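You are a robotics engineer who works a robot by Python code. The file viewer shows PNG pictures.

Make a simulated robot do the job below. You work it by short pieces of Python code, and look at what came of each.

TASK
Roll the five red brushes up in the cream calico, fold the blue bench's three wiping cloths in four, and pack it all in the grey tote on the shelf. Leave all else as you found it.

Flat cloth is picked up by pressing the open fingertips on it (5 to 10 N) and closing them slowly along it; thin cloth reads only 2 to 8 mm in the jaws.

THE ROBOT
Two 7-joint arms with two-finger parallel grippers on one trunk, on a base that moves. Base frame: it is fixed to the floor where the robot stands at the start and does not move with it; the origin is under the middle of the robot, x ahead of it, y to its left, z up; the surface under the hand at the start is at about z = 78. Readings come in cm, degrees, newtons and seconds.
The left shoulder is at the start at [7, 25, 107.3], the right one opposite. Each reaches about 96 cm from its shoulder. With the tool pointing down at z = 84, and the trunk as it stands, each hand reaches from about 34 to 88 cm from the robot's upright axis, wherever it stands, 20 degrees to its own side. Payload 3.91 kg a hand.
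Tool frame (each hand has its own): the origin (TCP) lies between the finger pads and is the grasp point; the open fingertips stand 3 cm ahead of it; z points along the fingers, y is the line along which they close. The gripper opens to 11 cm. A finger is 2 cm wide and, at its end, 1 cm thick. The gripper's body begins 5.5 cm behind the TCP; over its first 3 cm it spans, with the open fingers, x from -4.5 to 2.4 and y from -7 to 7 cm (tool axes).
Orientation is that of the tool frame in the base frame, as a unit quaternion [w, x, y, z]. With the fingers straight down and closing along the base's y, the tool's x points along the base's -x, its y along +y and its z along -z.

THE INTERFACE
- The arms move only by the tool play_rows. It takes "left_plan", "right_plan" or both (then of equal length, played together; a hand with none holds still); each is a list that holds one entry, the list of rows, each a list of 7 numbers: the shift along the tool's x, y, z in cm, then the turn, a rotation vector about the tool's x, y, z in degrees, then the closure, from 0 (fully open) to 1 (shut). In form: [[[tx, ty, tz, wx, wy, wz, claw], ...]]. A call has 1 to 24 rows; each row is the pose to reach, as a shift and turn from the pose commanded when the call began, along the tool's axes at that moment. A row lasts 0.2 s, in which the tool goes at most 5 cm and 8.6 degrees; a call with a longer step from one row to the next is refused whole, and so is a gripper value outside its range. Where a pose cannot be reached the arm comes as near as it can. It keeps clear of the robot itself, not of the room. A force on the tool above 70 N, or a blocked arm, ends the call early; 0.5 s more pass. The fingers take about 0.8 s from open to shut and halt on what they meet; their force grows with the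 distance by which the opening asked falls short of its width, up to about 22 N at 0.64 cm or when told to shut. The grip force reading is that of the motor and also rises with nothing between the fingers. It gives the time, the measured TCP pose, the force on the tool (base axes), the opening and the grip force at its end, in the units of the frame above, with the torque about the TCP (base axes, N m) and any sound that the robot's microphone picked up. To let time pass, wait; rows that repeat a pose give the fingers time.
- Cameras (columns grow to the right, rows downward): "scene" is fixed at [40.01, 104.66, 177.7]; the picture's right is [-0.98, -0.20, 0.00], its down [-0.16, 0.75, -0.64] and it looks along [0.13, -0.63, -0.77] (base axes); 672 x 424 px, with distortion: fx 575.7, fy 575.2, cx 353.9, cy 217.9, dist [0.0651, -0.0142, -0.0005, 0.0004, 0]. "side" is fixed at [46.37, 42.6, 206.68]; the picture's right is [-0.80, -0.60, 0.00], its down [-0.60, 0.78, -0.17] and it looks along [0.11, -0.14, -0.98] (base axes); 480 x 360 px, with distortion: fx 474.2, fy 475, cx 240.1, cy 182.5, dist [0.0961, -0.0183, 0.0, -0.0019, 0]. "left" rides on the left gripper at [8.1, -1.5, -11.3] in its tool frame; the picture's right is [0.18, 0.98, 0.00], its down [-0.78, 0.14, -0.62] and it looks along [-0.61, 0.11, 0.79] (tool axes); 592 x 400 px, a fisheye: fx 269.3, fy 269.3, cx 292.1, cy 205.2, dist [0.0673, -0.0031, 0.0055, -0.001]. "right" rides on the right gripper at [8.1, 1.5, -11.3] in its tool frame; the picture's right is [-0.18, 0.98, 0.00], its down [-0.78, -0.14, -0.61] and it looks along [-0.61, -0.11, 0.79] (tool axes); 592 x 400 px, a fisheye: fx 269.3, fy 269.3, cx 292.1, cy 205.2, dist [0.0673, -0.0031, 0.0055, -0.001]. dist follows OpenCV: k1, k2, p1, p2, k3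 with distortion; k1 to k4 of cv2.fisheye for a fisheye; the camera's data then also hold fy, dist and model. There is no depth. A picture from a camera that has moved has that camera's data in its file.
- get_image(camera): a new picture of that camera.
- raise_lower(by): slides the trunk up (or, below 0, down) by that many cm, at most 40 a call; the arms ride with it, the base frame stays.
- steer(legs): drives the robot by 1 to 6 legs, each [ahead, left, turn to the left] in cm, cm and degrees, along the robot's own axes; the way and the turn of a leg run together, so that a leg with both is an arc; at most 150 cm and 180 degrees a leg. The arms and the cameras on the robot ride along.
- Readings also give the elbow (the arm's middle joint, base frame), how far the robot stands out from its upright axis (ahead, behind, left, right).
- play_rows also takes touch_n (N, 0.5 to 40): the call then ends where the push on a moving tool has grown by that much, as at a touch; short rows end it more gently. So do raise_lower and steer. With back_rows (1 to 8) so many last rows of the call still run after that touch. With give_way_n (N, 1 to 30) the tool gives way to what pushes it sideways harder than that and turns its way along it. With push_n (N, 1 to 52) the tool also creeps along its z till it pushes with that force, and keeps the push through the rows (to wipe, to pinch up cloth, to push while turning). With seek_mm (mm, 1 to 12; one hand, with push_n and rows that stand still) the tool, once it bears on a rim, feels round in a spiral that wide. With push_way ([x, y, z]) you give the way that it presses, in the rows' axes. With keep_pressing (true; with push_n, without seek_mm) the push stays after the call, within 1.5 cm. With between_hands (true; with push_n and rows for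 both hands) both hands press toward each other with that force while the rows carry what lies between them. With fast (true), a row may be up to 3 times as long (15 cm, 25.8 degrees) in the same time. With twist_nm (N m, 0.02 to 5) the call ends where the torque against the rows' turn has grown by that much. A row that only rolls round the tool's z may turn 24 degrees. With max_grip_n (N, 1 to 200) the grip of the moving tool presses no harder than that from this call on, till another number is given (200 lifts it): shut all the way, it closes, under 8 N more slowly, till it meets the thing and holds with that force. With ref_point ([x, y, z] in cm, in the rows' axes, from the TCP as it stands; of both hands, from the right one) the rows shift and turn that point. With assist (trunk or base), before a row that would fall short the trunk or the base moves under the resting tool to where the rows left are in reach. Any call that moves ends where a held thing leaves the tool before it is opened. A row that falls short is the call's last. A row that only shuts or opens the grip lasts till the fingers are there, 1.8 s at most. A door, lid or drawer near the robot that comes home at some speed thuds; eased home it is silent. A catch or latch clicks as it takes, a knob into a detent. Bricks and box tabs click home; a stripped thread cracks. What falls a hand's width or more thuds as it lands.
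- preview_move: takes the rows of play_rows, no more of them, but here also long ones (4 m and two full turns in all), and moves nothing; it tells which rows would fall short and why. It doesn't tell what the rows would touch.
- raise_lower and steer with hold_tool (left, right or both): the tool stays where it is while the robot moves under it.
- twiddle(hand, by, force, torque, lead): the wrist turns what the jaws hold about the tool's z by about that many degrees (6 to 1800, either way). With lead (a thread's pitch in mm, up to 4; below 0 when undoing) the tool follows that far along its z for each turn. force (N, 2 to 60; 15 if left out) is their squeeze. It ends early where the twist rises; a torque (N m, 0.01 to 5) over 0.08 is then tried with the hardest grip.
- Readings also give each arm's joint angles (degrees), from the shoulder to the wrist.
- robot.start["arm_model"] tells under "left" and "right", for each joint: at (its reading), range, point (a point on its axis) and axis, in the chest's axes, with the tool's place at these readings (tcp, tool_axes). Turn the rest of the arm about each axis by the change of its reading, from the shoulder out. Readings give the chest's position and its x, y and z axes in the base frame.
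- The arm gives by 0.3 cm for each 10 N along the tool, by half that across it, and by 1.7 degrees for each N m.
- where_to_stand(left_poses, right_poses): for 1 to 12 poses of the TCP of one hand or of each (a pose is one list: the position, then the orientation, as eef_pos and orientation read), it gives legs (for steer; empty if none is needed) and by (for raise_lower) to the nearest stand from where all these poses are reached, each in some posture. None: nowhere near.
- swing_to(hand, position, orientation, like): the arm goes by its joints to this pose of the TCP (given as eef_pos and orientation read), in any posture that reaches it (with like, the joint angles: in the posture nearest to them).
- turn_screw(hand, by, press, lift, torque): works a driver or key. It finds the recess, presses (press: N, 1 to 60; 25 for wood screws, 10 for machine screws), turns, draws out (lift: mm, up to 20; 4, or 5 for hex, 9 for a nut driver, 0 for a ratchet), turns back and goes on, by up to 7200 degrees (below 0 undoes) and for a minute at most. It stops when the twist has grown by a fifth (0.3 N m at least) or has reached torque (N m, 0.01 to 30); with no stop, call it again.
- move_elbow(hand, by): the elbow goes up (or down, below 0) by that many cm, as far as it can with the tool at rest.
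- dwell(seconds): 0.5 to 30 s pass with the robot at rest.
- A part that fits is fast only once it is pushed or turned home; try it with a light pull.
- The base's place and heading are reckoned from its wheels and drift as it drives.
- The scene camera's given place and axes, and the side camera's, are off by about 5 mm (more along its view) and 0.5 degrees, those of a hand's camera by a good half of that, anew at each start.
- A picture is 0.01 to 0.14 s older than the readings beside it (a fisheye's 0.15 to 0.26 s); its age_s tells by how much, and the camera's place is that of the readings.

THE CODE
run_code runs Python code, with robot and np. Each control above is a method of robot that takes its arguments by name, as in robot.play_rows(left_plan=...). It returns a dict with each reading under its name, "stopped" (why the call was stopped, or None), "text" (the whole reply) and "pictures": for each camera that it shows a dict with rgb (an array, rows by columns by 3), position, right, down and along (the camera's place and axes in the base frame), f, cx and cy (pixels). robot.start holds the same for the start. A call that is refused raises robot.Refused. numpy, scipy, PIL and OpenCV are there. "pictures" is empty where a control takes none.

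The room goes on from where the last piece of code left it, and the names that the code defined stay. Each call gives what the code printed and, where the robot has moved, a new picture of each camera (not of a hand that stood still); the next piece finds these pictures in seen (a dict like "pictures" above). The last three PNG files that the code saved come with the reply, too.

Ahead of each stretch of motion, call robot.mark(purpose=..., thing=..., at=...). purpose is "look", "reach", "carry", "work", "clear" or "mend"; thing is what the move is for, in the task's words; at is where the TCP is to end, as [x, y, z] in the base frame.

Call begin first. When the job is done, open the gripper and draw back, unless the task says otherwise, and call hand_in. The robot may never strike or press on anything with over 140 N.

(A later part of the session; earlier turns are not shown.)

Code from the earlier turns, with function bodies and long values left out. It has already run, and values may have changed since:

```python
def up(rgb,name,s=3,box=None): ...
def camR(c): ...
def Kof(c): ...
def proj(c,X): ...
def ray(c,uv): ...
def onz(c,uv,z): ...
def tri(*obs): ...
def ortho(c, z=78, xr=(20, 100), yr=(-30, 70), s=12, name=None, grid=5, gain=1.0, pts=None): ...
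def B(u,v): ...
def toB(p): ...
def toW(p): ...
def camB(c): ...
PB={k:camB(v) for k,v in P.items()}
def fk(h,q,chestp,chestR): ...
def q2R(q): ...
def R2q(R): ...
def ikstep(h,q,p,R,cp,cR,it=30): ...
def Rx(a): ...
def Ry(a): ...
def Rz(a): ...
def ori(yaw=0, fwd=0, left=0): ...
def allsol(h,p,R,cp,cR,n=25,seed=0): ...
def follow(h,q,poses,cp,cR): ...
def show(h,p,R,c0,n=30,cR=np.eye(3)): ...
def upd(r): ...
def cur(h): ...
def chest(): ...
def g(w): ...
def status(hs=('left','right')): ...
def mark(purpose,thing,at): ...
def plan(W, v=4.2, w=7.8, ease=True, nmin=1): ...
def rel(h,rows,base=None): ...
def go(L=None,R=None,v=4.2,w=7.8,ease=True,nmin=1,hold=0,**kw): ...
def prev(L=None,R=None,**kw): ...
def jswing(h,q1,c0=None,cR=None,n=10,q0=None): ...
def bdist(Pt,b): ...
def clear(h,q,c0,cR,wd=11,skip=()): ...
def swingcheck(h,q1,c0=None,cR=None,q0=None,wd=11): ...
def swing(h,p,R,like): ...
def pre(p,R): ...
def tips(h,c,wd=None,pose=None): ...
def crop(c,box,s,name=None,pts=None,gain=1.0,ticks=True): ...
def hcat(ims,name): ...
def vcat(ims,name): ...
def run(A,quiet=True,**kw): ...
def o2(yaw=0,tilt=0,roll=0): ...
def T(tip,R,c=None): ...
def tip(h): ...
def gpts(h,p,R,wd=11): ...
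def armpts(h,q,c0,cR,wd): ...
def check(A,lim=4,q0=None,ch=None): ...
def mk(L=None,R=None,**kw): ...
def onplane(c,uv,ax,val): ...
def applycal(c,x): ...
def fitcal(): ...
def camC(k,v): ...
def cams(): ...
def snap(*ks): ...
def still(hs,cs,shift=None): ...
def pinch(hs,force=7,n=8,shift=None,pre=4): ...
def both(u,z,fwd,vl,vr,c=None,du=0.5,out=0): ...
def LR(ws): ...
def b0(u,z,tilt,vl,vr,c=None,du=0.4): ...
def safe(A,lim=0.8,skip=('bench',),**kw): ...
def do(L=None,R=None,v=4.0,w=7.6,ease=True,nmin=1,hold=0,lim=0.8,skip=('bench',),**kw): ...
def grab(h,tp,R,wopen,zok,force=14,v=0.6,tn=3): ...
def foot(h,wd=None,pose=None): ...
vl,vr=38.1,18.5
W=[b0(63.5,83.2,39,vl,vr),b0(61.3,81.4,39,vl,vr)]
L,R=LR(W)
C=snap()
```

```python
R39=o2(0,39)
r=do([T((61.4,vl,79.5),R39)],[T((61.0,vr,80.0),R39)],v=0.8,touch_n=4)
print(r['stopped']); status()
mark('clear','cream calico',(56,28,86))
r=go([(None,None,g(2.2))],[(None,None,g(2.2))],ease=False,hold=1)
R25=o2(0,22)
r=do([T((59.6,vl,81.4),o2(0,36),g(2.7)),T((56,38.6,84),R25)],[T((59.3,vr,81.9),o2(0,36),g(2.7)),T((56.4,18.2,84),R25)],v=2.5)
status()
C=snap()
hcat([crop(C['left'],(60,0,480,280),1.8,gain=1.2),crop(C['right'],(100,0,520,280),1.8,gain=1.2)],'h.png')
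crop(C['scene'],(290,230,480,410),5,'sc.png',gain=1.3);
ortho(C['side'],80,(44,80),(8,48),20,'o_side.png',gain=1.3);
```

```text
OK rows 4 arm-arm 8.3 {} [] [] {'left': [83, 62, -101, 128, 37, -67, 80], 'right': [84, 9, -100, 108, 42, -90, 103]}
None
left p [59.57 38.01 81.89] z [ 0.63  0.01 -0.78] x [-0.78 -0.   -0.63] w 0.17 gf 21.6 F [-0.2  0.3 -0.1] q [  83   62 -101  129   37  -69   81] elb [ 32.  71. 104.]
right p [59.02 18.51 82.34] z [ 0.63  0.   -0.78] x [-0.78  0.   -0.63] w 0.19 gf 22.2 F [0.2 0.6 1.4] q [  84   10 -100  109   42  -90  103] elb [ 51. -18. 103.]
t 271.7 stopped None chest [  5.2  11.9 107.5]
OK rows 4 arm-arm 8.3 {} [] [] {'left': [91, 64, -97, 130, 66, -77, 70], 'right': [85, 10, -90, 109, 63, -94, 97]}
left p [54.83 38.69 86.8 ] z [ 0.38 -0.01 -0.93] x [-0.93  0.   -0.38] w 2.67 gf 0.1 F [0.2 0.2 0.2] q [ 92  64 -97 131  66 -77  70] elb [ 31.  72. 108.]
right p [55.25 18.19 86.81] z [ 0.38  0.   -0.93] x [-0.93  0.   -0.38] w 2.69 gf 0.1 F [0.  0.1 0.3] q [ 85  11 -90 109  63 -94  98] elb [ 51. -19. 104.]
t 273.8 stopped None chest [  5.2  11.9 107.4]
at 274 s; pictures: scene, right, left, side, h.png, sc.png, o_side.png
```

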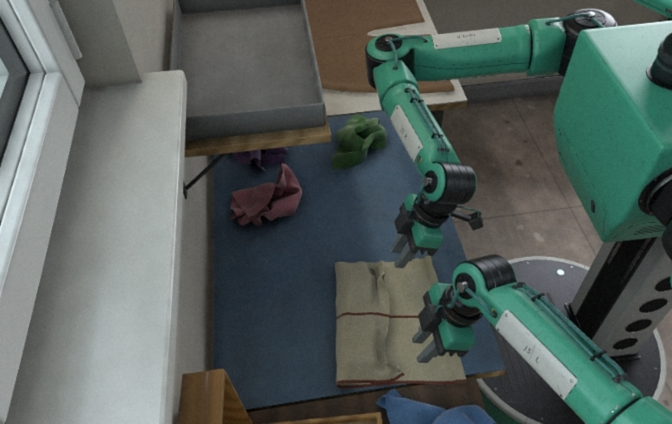

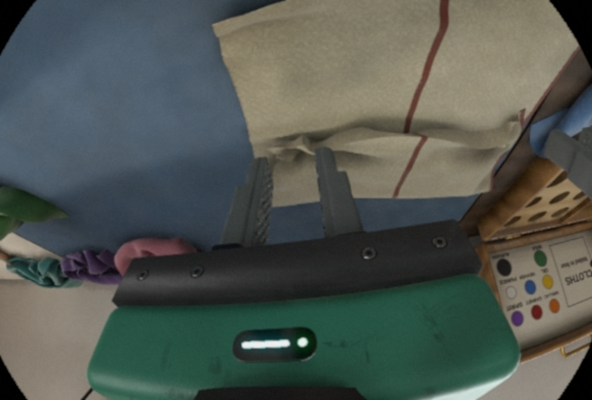

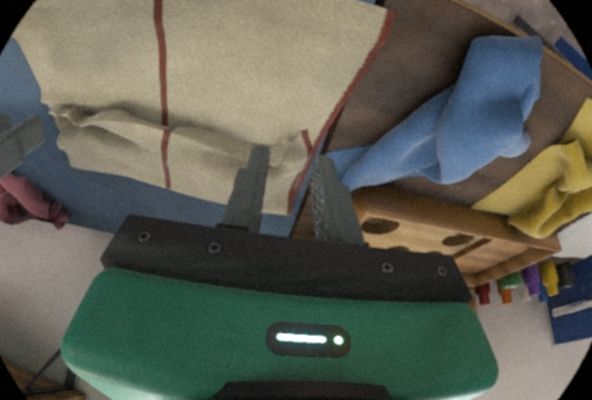

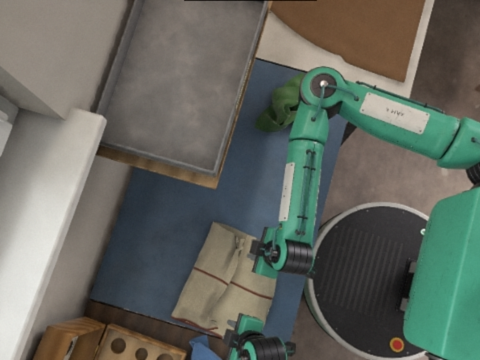

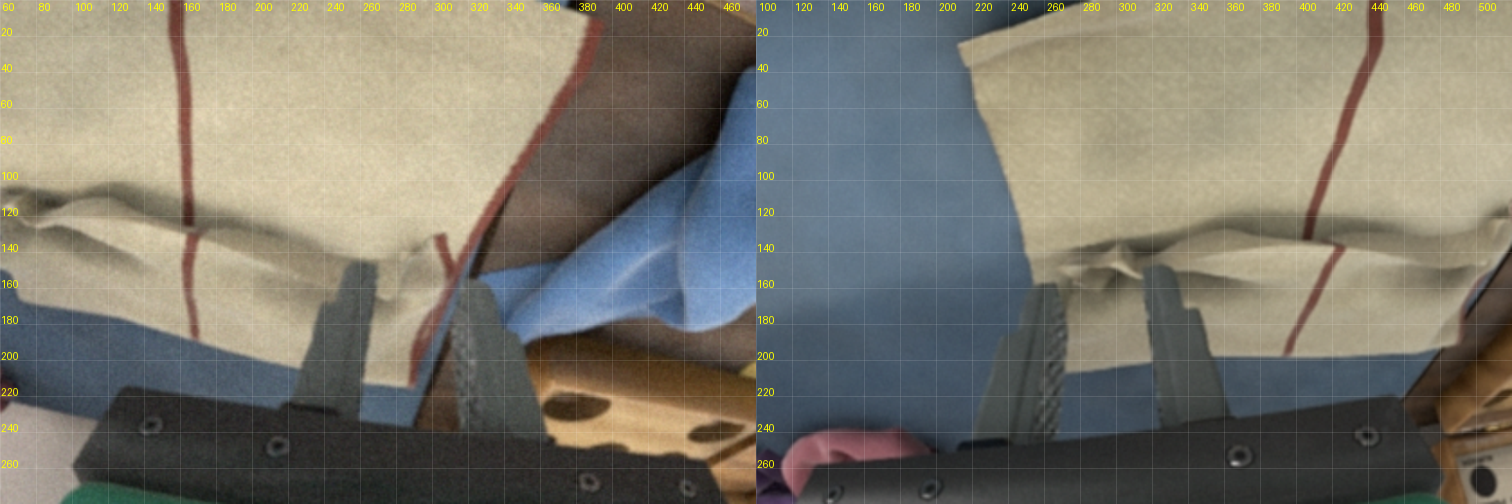

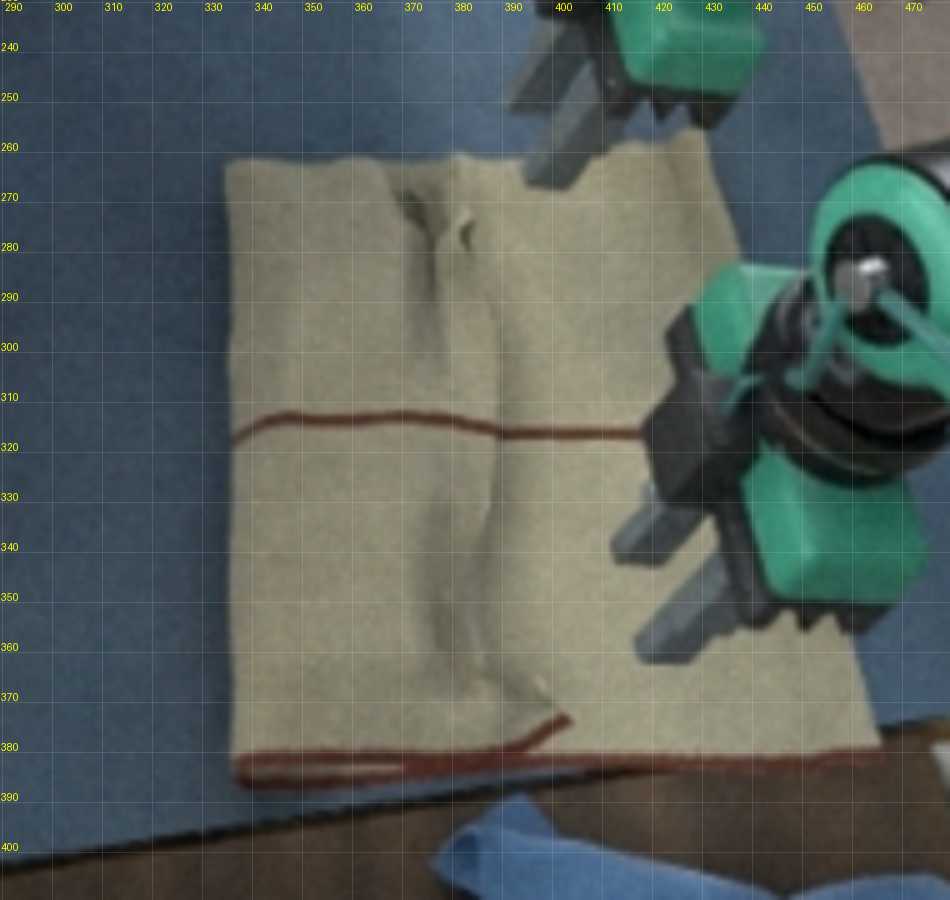

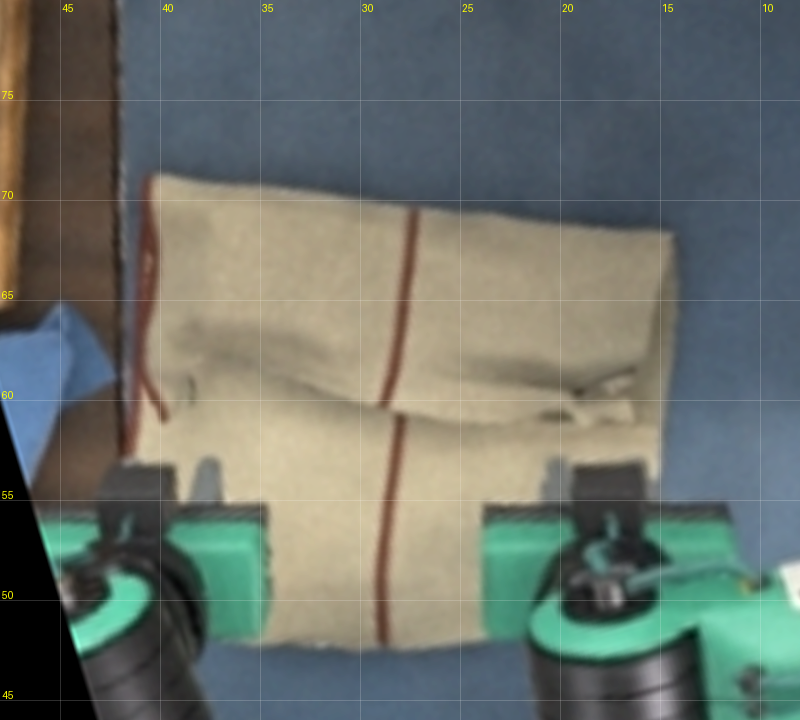

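```python
print('L',[onz(C['left'],p,78.1).round(1).tolist() for p in [(393,10),(370,3),(355,0)]])
print('R',[onz(C['right'],p,78.5).round(1).tolist() for p in [(212,24),(217,38),(250,12),(278,1),(280,16)]])
hcat([ortho(C['left'],78.1,(44,64),(28,46),30,gain=1.2,grid=2),ortho(C['right'],78.5,(44,64),(10,28),30,gain=1.2,grid=2)],'h.png');
```

```text
L [[47.4, 42.6, 78.1], [47.4, 41.3, 78.1], [47.5, 40.4, 78.1]]
R [[48.9, 15.3, 78.5], [49.8, 15.2, 78.5], [48.8, 17.5, 78.5], [48.5, 19.2, 78.5], [49.4, 19.1, 78.5]]
at 274 s; pictures: h.png
```

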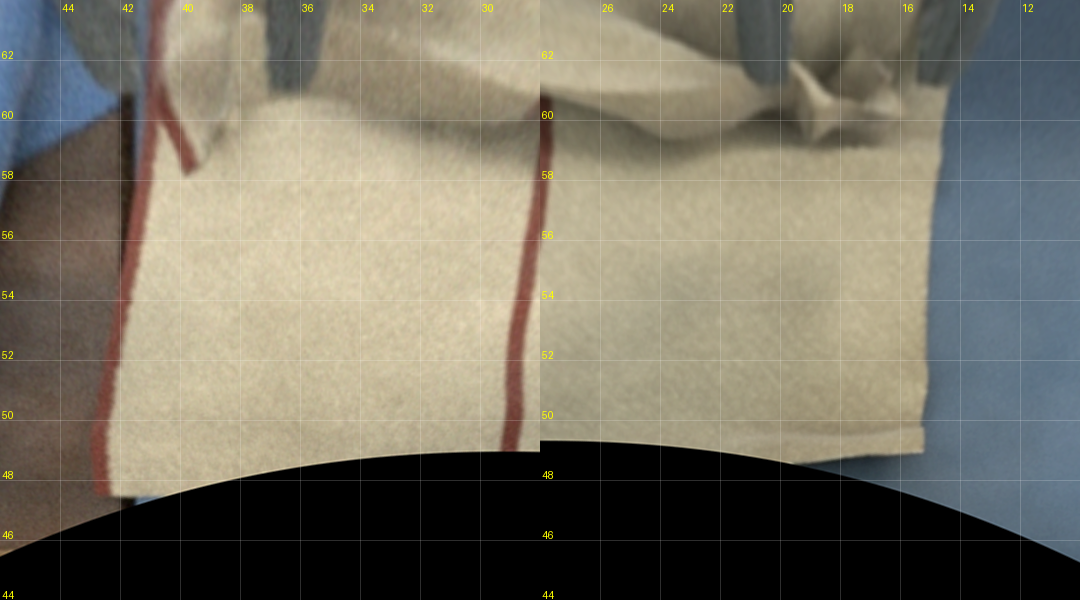

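```python
Rn=o2(0,-3)
mark('reach','cream calico',(47.4,39,82.8))
r=do([T((50.5,38.9,82.8),o2(0,6)),T((47.3,39.0,79.8),Rn)],[T((51.3,18.2,83),o2(0,6)),T((48.3,18.2,80.4),Rn)],v=3)
status()
C=snap('left','right')
hcat([crop(C['left'],(150,60,430,260),2.6,gain=1.1,pts=proj(C['left'],foot('left')-[0,0,1.8])),crop(C['right'],(150,60,430,260),2.6,gain=1.1,pts=proj(C['right'],foot('right')-[0,0,2.0]))],'h.png');
```

```text
OK rows 5 arm-arm 9.4 {} [] [] {'left': [90, 64, -100, 129, 86, -83, 65], 'right': [78, 10, -85, 106, 82, -95, 95]}
left p [47.4  39.02 82.72] z [-0.05  0.   -1.  ] x [-1.    0.    0.05] w 2.67 gf 0.1 F [-0.  -0.1  0.1] q [  90   64 -100  129   86  -83   66] elb [ 32.  72. 107.]
right p [48.48 18.26 83.38] z [-0.05 -0.   -1.  ] x [-1.   -0.    0.05] w 2.69 gf 0.0 F [0.1 0.1 0.2] q [ 78  10 -85 107  82 -96  96] elb [ 51. -19.  99.]
t 275.3 stopped None chest [  5.2  11.9 107.4]
at 275 s; pictures: scene, right, left, side, h.png
```

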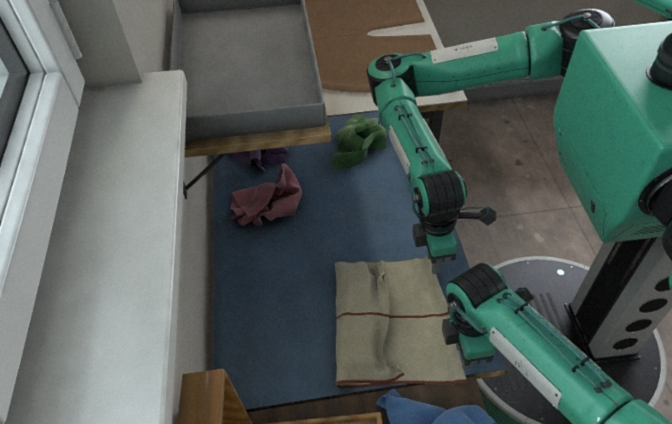

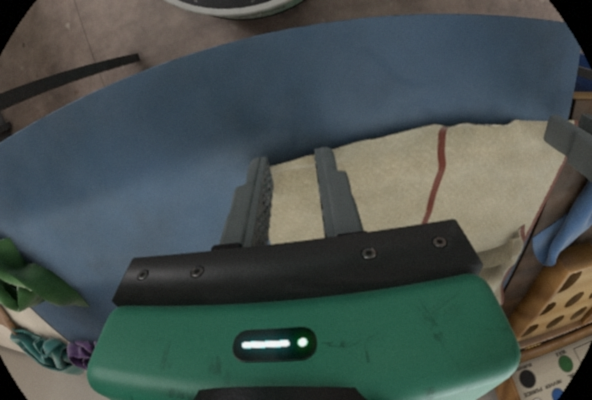

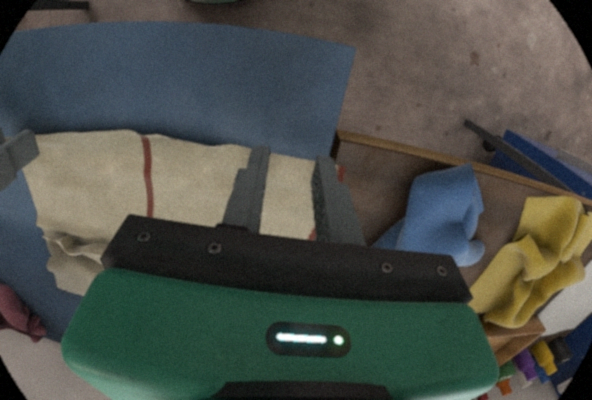

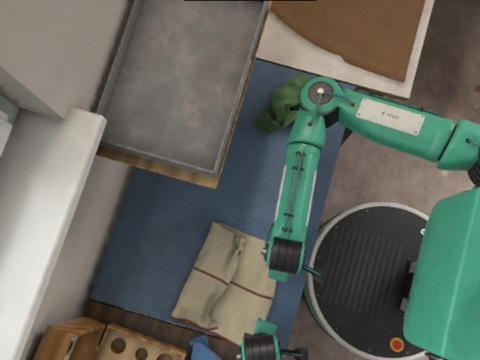

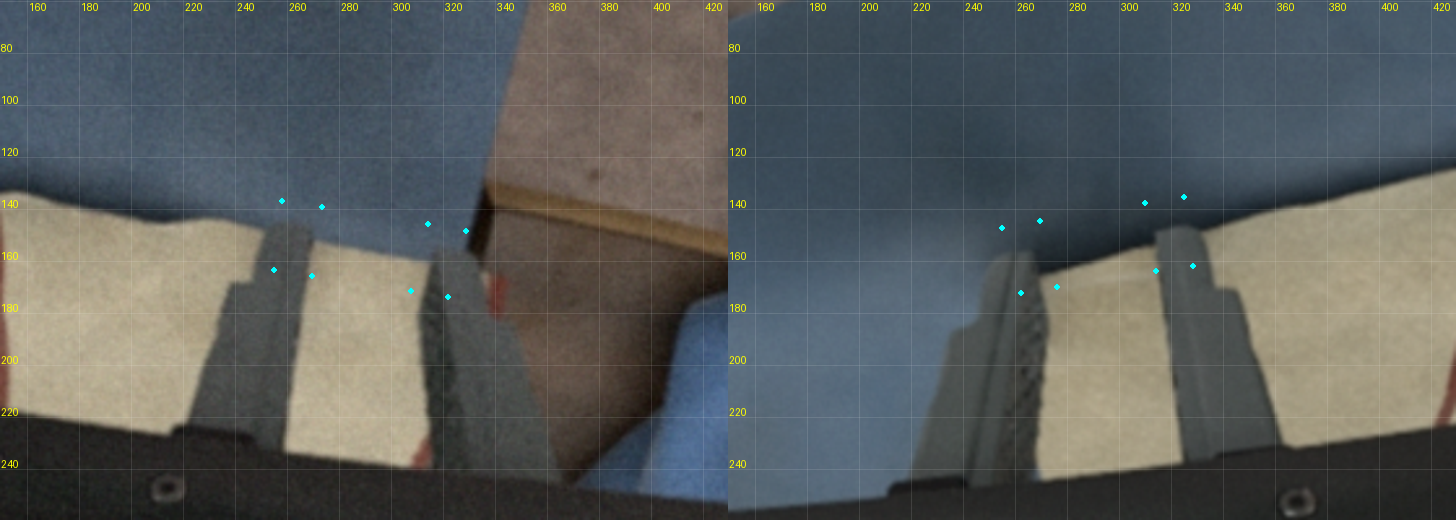

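```python
r=go([T((47.3,38.9,78.3),Rn)],[T((48.6,18.2,78.6),Rn)],v=1.0,touch_n=3,ease=False)
print(tip('left').round(2),tip('right').round(2),r['stopped'])
mark('work','cream calico',(47.4,38.4,80.9))
r=pinch(['left','right'],n=4,pre=3,shift={'left':(0,-0.5,0),'right':(0,0.5,0)})
status(); print(tip('left').round(2),tip('right').round(2))
C=snap('left','right')
hcat([crop(C['left'],(170,70,410,250),3,gain=1.1),crop(C['right'],(170,70,410,250),3,gain=1.1)],'h.png')
```

```text
[47.34 38.91 78.32] [48.66 18.16 78.56] None
left p [47.52 38.35 80.93] z [-0.05  0.   -1.  ] x [-1.   -0.    0.05] w 0.17 gf 22.6 F [0.4 0.4 5.4] q [  88   62 -101  128   84  -82   67] elb [ 32.  71. 106.]
right p [48.69 18.63 81.27] z [-0.05 -0.   -1.  ] x [-1.   -0.    0.05] w 0.17 gf 22.2 F [ 0.  -1.1  7.2] q [ 76  10 -87 106  80 -94  95] elb [ 50. -18.  98.]
t 278.5 stopped None chest [  5.1  11.9 107.4]
[47.36 38.35 77.93] [48.53 18.63 78.27]
at 279 s; pictures: scene, right, left, side, h.png
```

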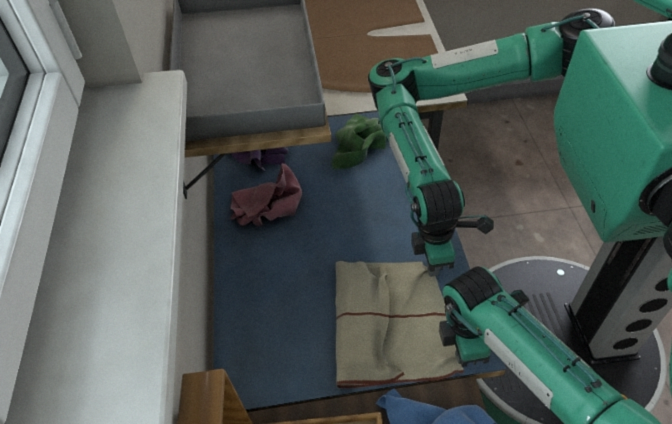

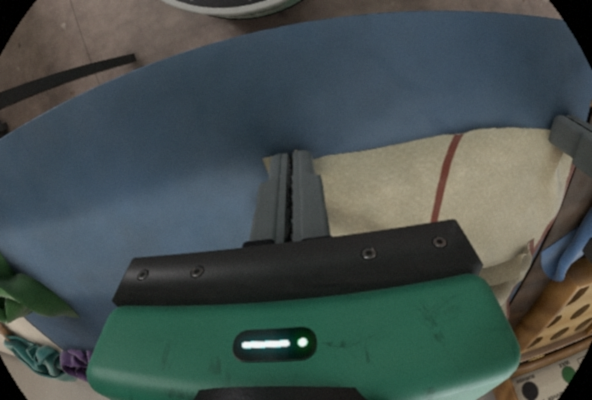

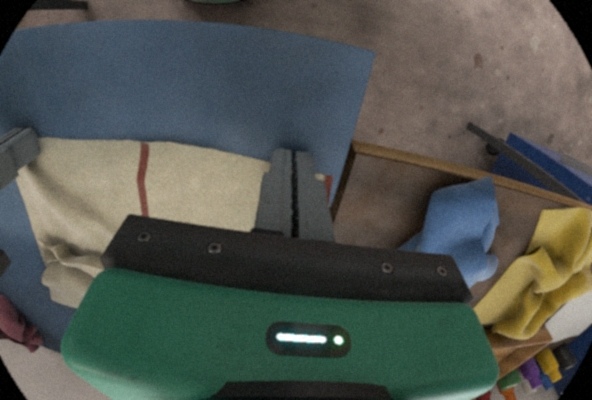

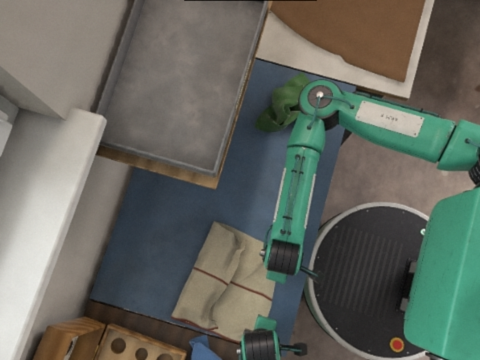

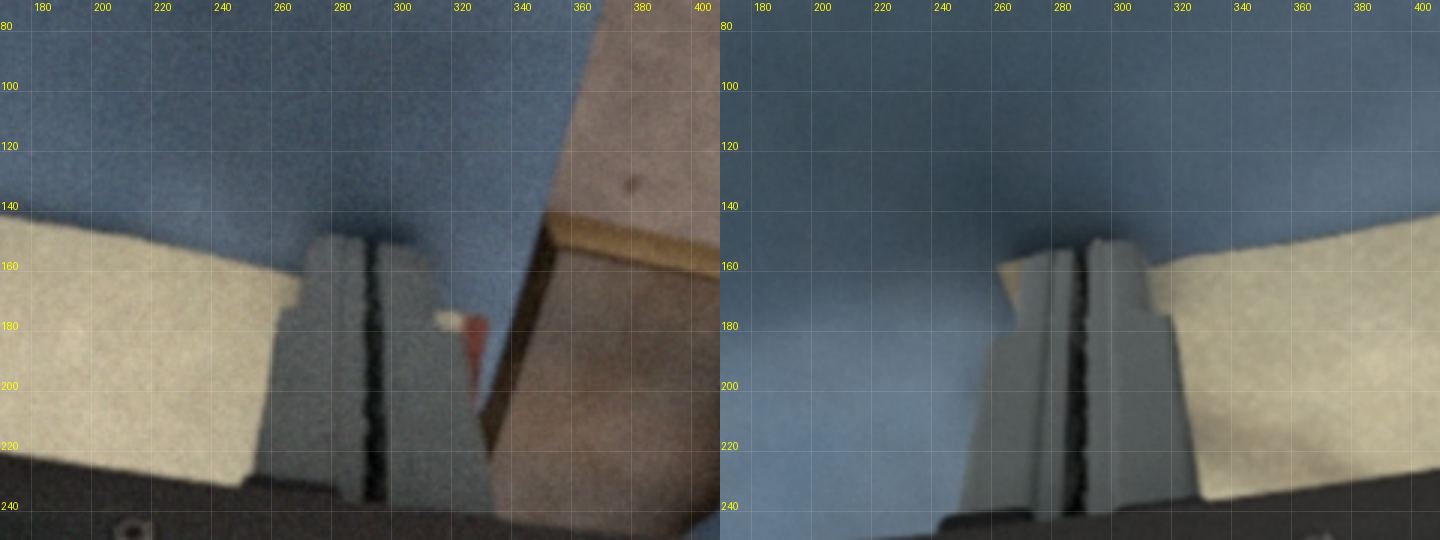

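```python
def arc(piv,Lh,th): return piv[0]+Lh*np.cos(np.radians(th))-0.4, piv[1]+Lh*np.sin(np.radians(th))
Lw=[];Rw=[]
for th,tl in [(165,-2),(140,3),(115,10),(90,17)]:
    u,z=arc((62.6,78),14.4,th); Lw.append(T((u,38.3,z),o2(0,tl)))
    u,z=arc((62.0,78.3),13.0,th); Rw.append(T((u,18.6,z),o2(0,tl)))
for th,tl in [(62,23),(35,26),(14,26)]:
    u,z=arc((62.6,80.6),11.8,th); Lw.append(T((u,38.0,z),o2(0,tl)))
    u,z=arc((62.0,80.9),10.6,th); Rw.append(T((u,18.3,z),o2(0,tl)))
mark('work','roll the brushes in the calico',(72,28,86))
r=do(Lw,Rw,v=2.8)
status(); print(tip('left').round(2),tip('right').round(2))
C=snap()
hcat([crop(C['left'],(60,0,480,280),1.8,gain=1.2),crop(C['right'],(100,0,520,280),1.8,gain=1.2)],'h.png')
crop(C['scene'],(290,230,480,410),5,'sc.png',gain=1.3);
```

```text
OK rows 15 arm-arm 8.5 {} [] [] {'left': [90, 49, -97, 101, 67, -68, 57], 'right': [85, 8, -89, 84, 59, -84, 78]}
left p [72.35 37.97 85.87] z [ 0.44 -0.   -0.9 ] x [-0.9  -0.   -0.44] w 0.17 gf 21.7 F [ 0.2 -2.2  0.4] q [ 90  49 -96 101  67 -69  58] elb [ 39.  66. 107.]
right p [70.72 18.18 85.87] z [ 0.43  0.   -0.9 ] x [-0.9   0.01 -0.43] w 0.17 gf 21.2 F [-0.   1.9  0.7] q [ 85   9 -90  85  60 -83  78] elb [ 51. -18. 104.]
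t 281.9 stopped None chest [  5.3  11.8 107.4]
[73.66 37.96 83.17] [72.03 18.19 83.17]
at 282 s; pictures: scene, right, left, side, h.png, sc.png
```

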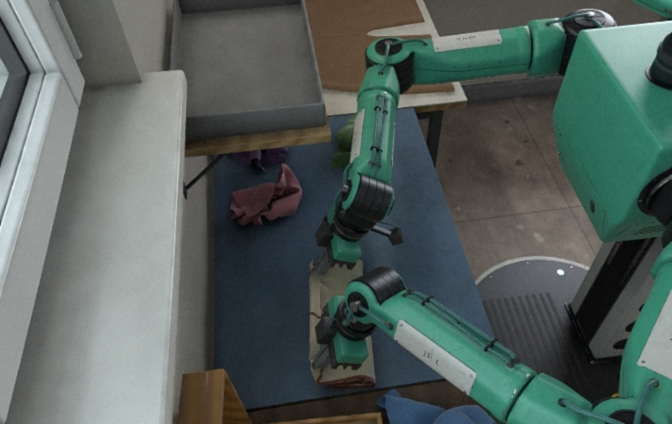

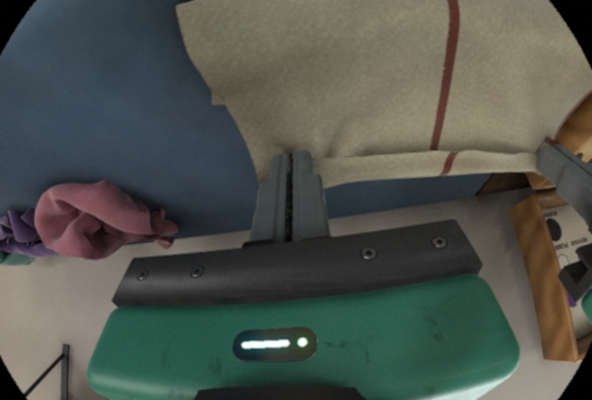

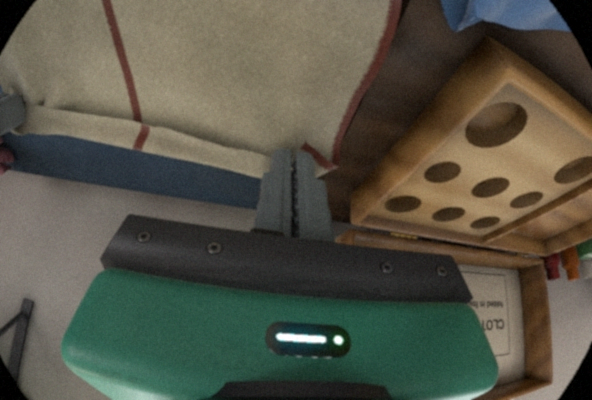

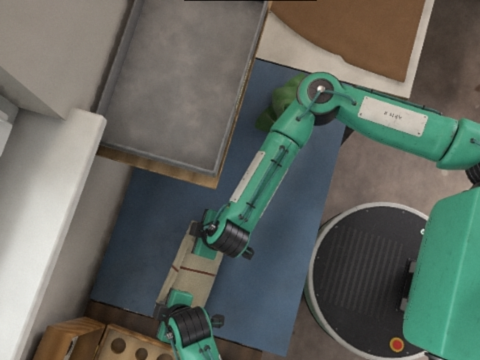

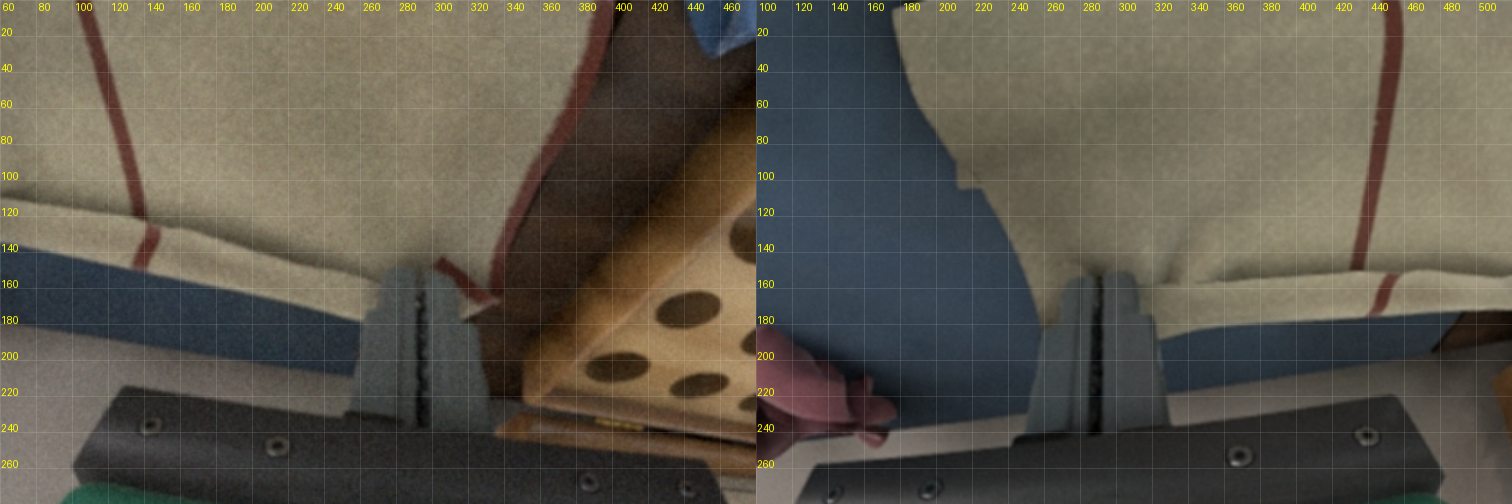

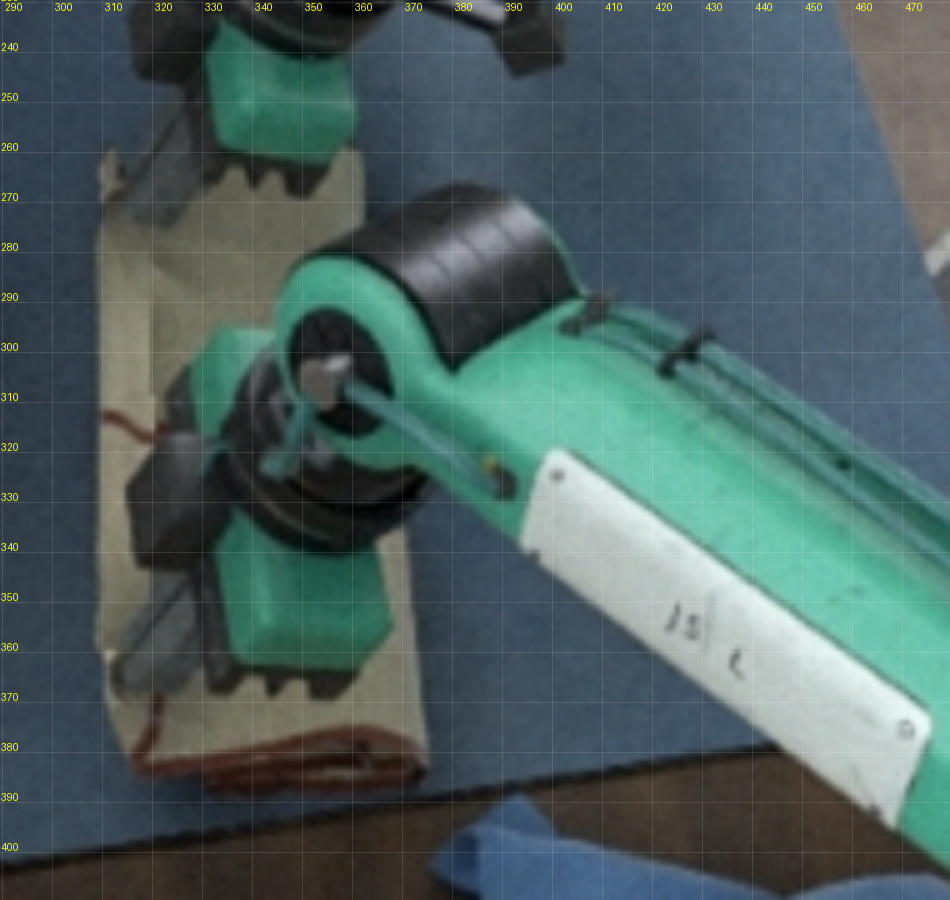

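```python
print([onz(C['scene'],p,z).round(1).tolist() for p,z in [((330,387),78.3),((373,384),79),((359,375),81)]])
print([onz(C['right'],p,z).round(1).tolist() for p,z in [((212,104),79),((177,4),79.5)]])
hcat([crop(C['scene'],(305,360,385,400),12,gain=1.6)],'sc.png')
ortho(C['side'],80,(54,84),(8,48),20,'o_side.png',gain=1.3);
```

```text
[[72.3, 40.7, 78.3], [64.6, 41.5, 79.0], [67.0, 40.4, 81.0]]
[[69.3, 13.7, 79.0], [62.4, 14.7, 79.5]]
at 282 s; pictures: sc.png, o_side.png
```

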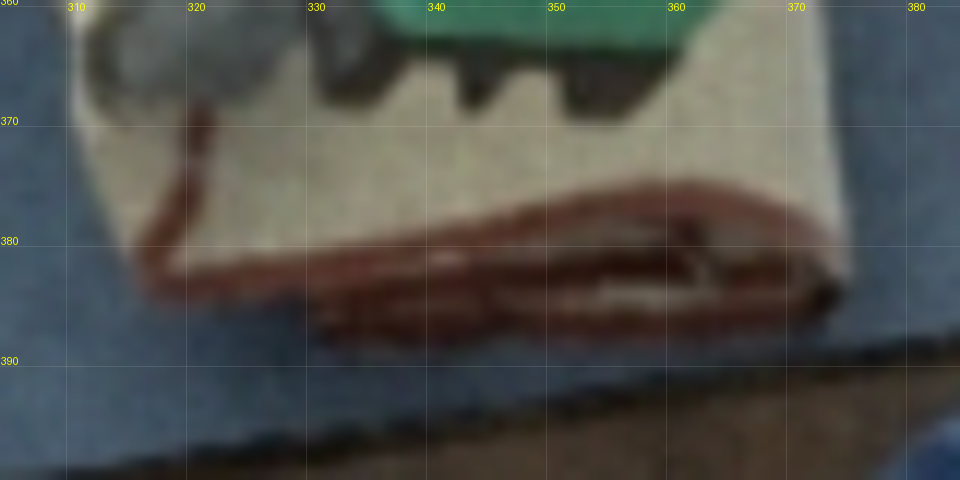

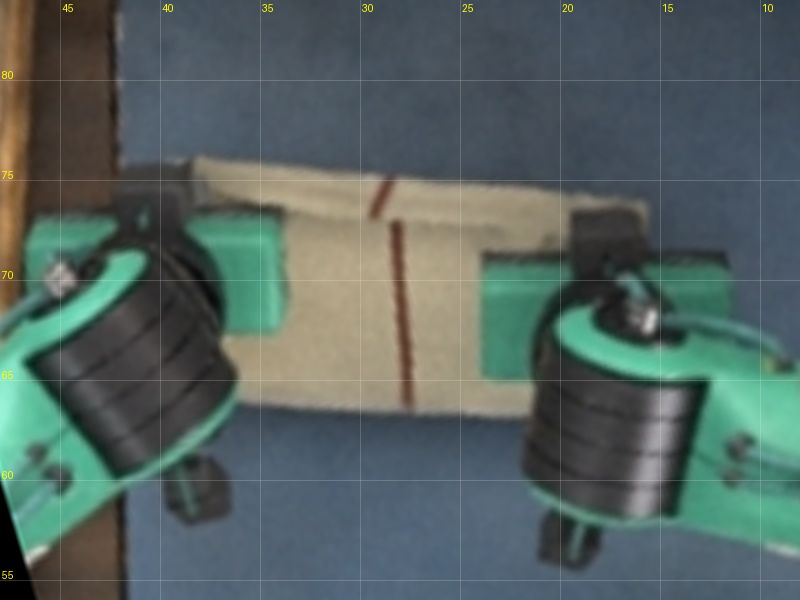

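```python
Lw=[T((75.6,37.9,82.2),o2(0,16)),T((77.0,37.8,80.0),o2(0,3))]
Rw=[T((73.9,18.2,82.2),o2(0,16)),T((75.0,18.2,80.2),o2(0,3))]
r=do(Lw,Rw,v=1.8)
status(); print(tip('left').round(2),tip('right').round(2))
C=snap()
hcat([crop(C['left'],(60,0,480,280),1.8,gain=1.2),crop(C['right'],(100,0,520,280),1.8,gain=1.2)],'h.png')
crop(C['scene'],(270,230,420,410),5,'sc.png',gain=1.3);
```

```text
OK rows 5 arm-arm 8.5 {('right', 'shelf'): (1.7, 2, 33)} [] [] {'left': [89, 36, -96, 74, 89, -81, 38], 'right': [83, 0, -85, 56, 79, -88, 56]}
left p [76.72 37.85 83.08] z [ 0.05  0.   -1.  ] x [-1.   -0.   -0.05] w 0.17 gf 21.6 F [-0.1 -0.7  0.3] q [ 90  37 -97  75  89 -81  39] elb [ 45.  59. 107.]
right p [74.72 18.21 83.2 ] z [ 0.06 -0.   -1.  ] x [-1.   -0.   -0.06] w 0.17 gf 22.0 F [0.1 0.5 0.2] q [ 83   1 -84  58  78 -89  57] elb [ 51. -12. 102.]
t 283.5 stopped None chest [  5.3  11.9 107.1]
[76.89 37.85 80.08] [74.89 18.21 80.2 ]
at 284 s; pictures: scene, right, left, side, h.png, sc.png
```

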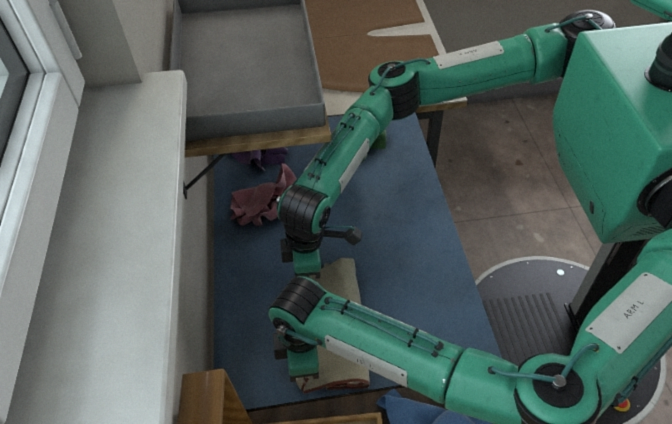

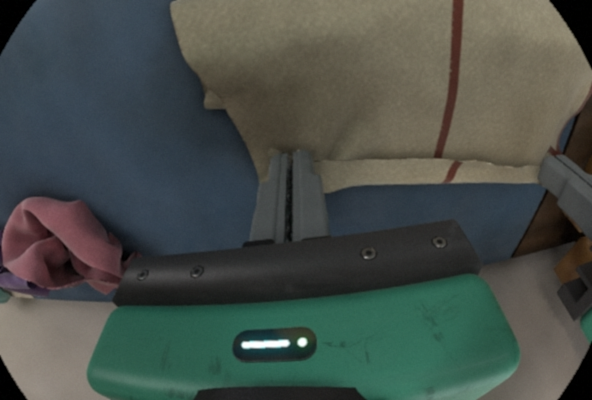

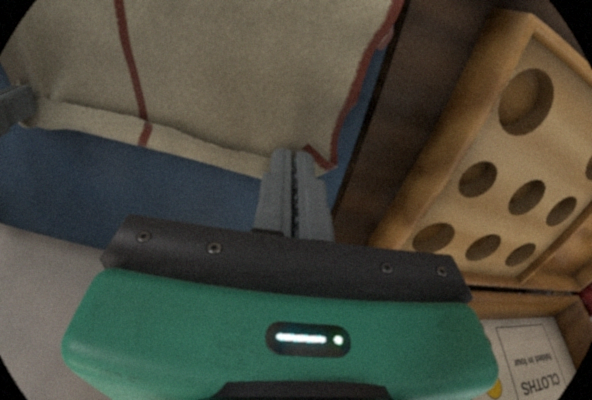

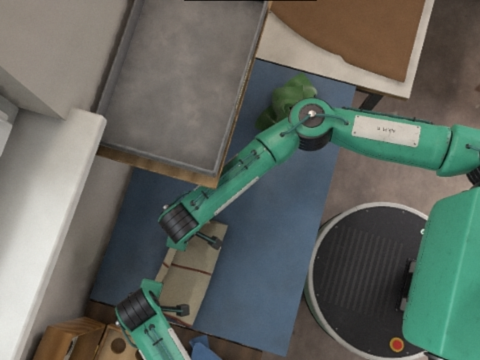

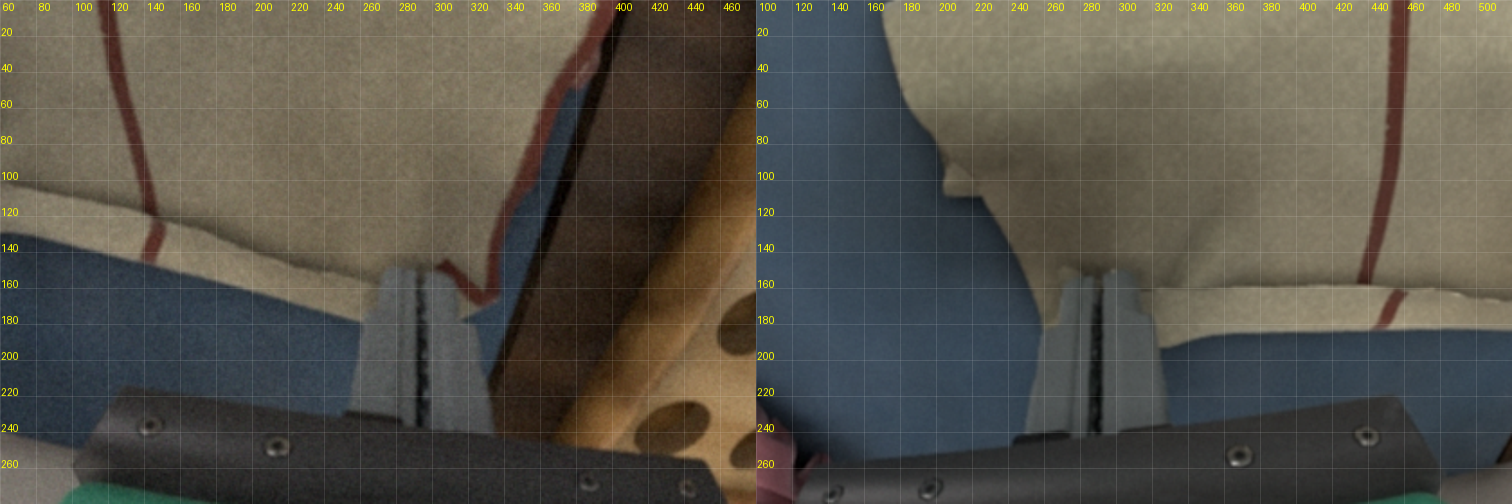

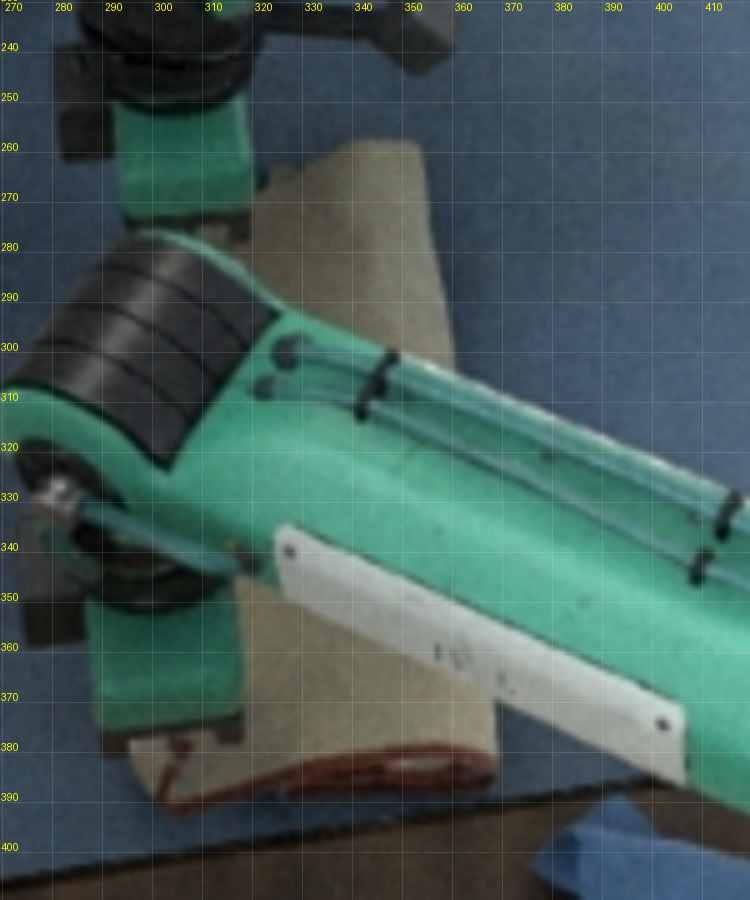

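```python
mark('clear','cream calico',(74,28,89))
r=go([(None,None,g(2.4))],[(None,None,g(2.4))],ease=False,hold=1)
r=do([T((77.3,38.0,82.5),o2(0,5),g(2.7)),T((77.5,42,87),o2(0,5),g(3.0))],[T((75.0,18.0,82.5),o2(0,10),g(2.7)),T((69,13,85.5),o2(0,25),g(3.0))],v=3)
status()
C=snap()
crop(C['scene'],(270,230,420,410),5,'sc.png',gain=1.3);
ortho(C['side'],80,(54,94),(8,58),16,'o_side.png',gain=1.3);
```

```text
NOT OK rows 5 arm-arm 8.7 {('right', 'shelf'): (0.3, 2, 32)} [] [] {'left': [95, 40, -95, 74, 91, -85, 34], 'right': [86, 17, -88, 96, 62, -87, 80]}
Traceback (most recent call last):
  File "code96", line 4, in <module>
    r=do([T((77.3,38.0,82.5),o2(0,5),g(2.7)),T((77.5,42,87),o2(0,5),g(3.0))],[T((75.0,18.0,82.5),o2(0,10),g(2.7)),T((69,13,85.5),o2(0,25),g(3.0))],v=3)
  File "code52", line 26, in do
    if not safe(A,lim,skip): raise RuntimeError('path check failed')
                             ^^^^^^^^^^^^^^^^^^^^^^^^^^^^^^^^^^^^^^^
RuntimeError: path check failed
at 284 s; pictures: scene, right, left, side
```

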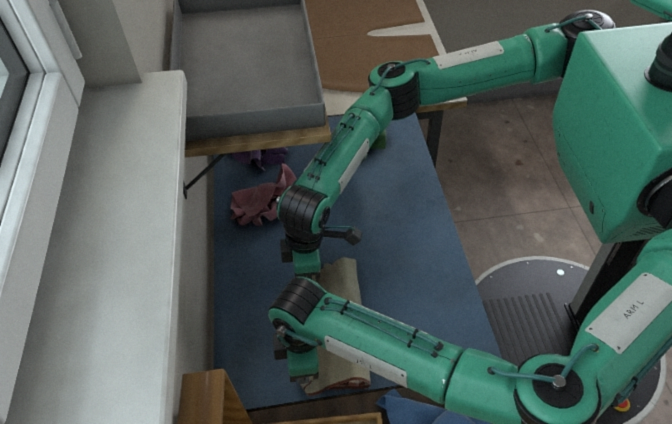

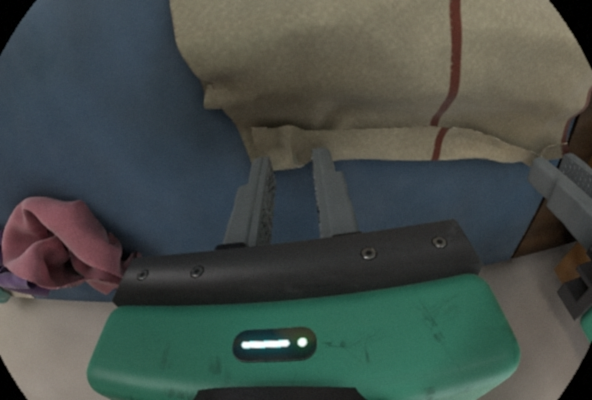

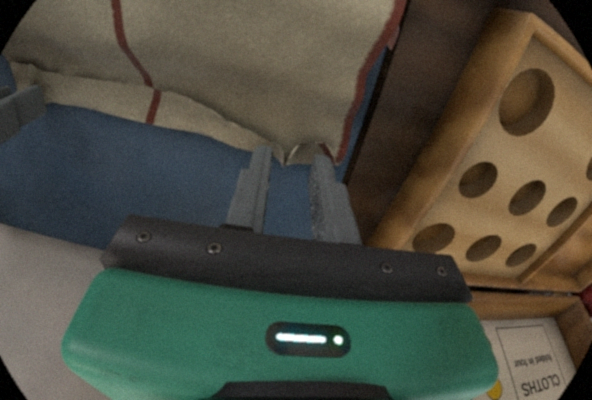

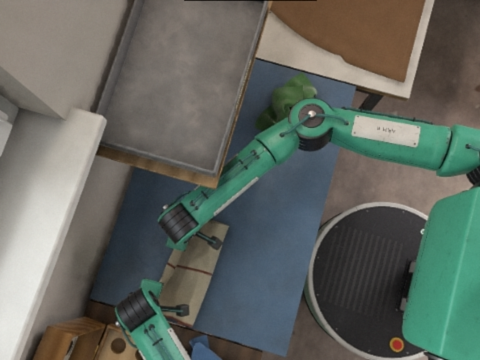

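```python
C=snap()
print(PB.keys())
hcat([ortho(PB['side'],82,(55,95),(35,65),16,gain=1.5),ortho(C['side'],82,(55,95),(35,65),16,gain=1.5),ortho(C['left'],82,(55,95),(35,65),16,gain=1.3)],'o_side.png')
vcat([crop(PB['scene'],(160,340,460,424),4,gain=1.5),crop(C['scene'],(160,340,460,424),4,gain=1.5)],'sc.png');
hcat([crop(PB['side'],(250,60,330,145),8,gain=1.6),crop(PB['scene'],(325,105,400,180),9,gain=1.8)],'g.png');
```

```text
dict_keys(['scene', 'right', 'left', 'side'])
at 284 s; pictures: o_side.png, sc.png, g.png
```

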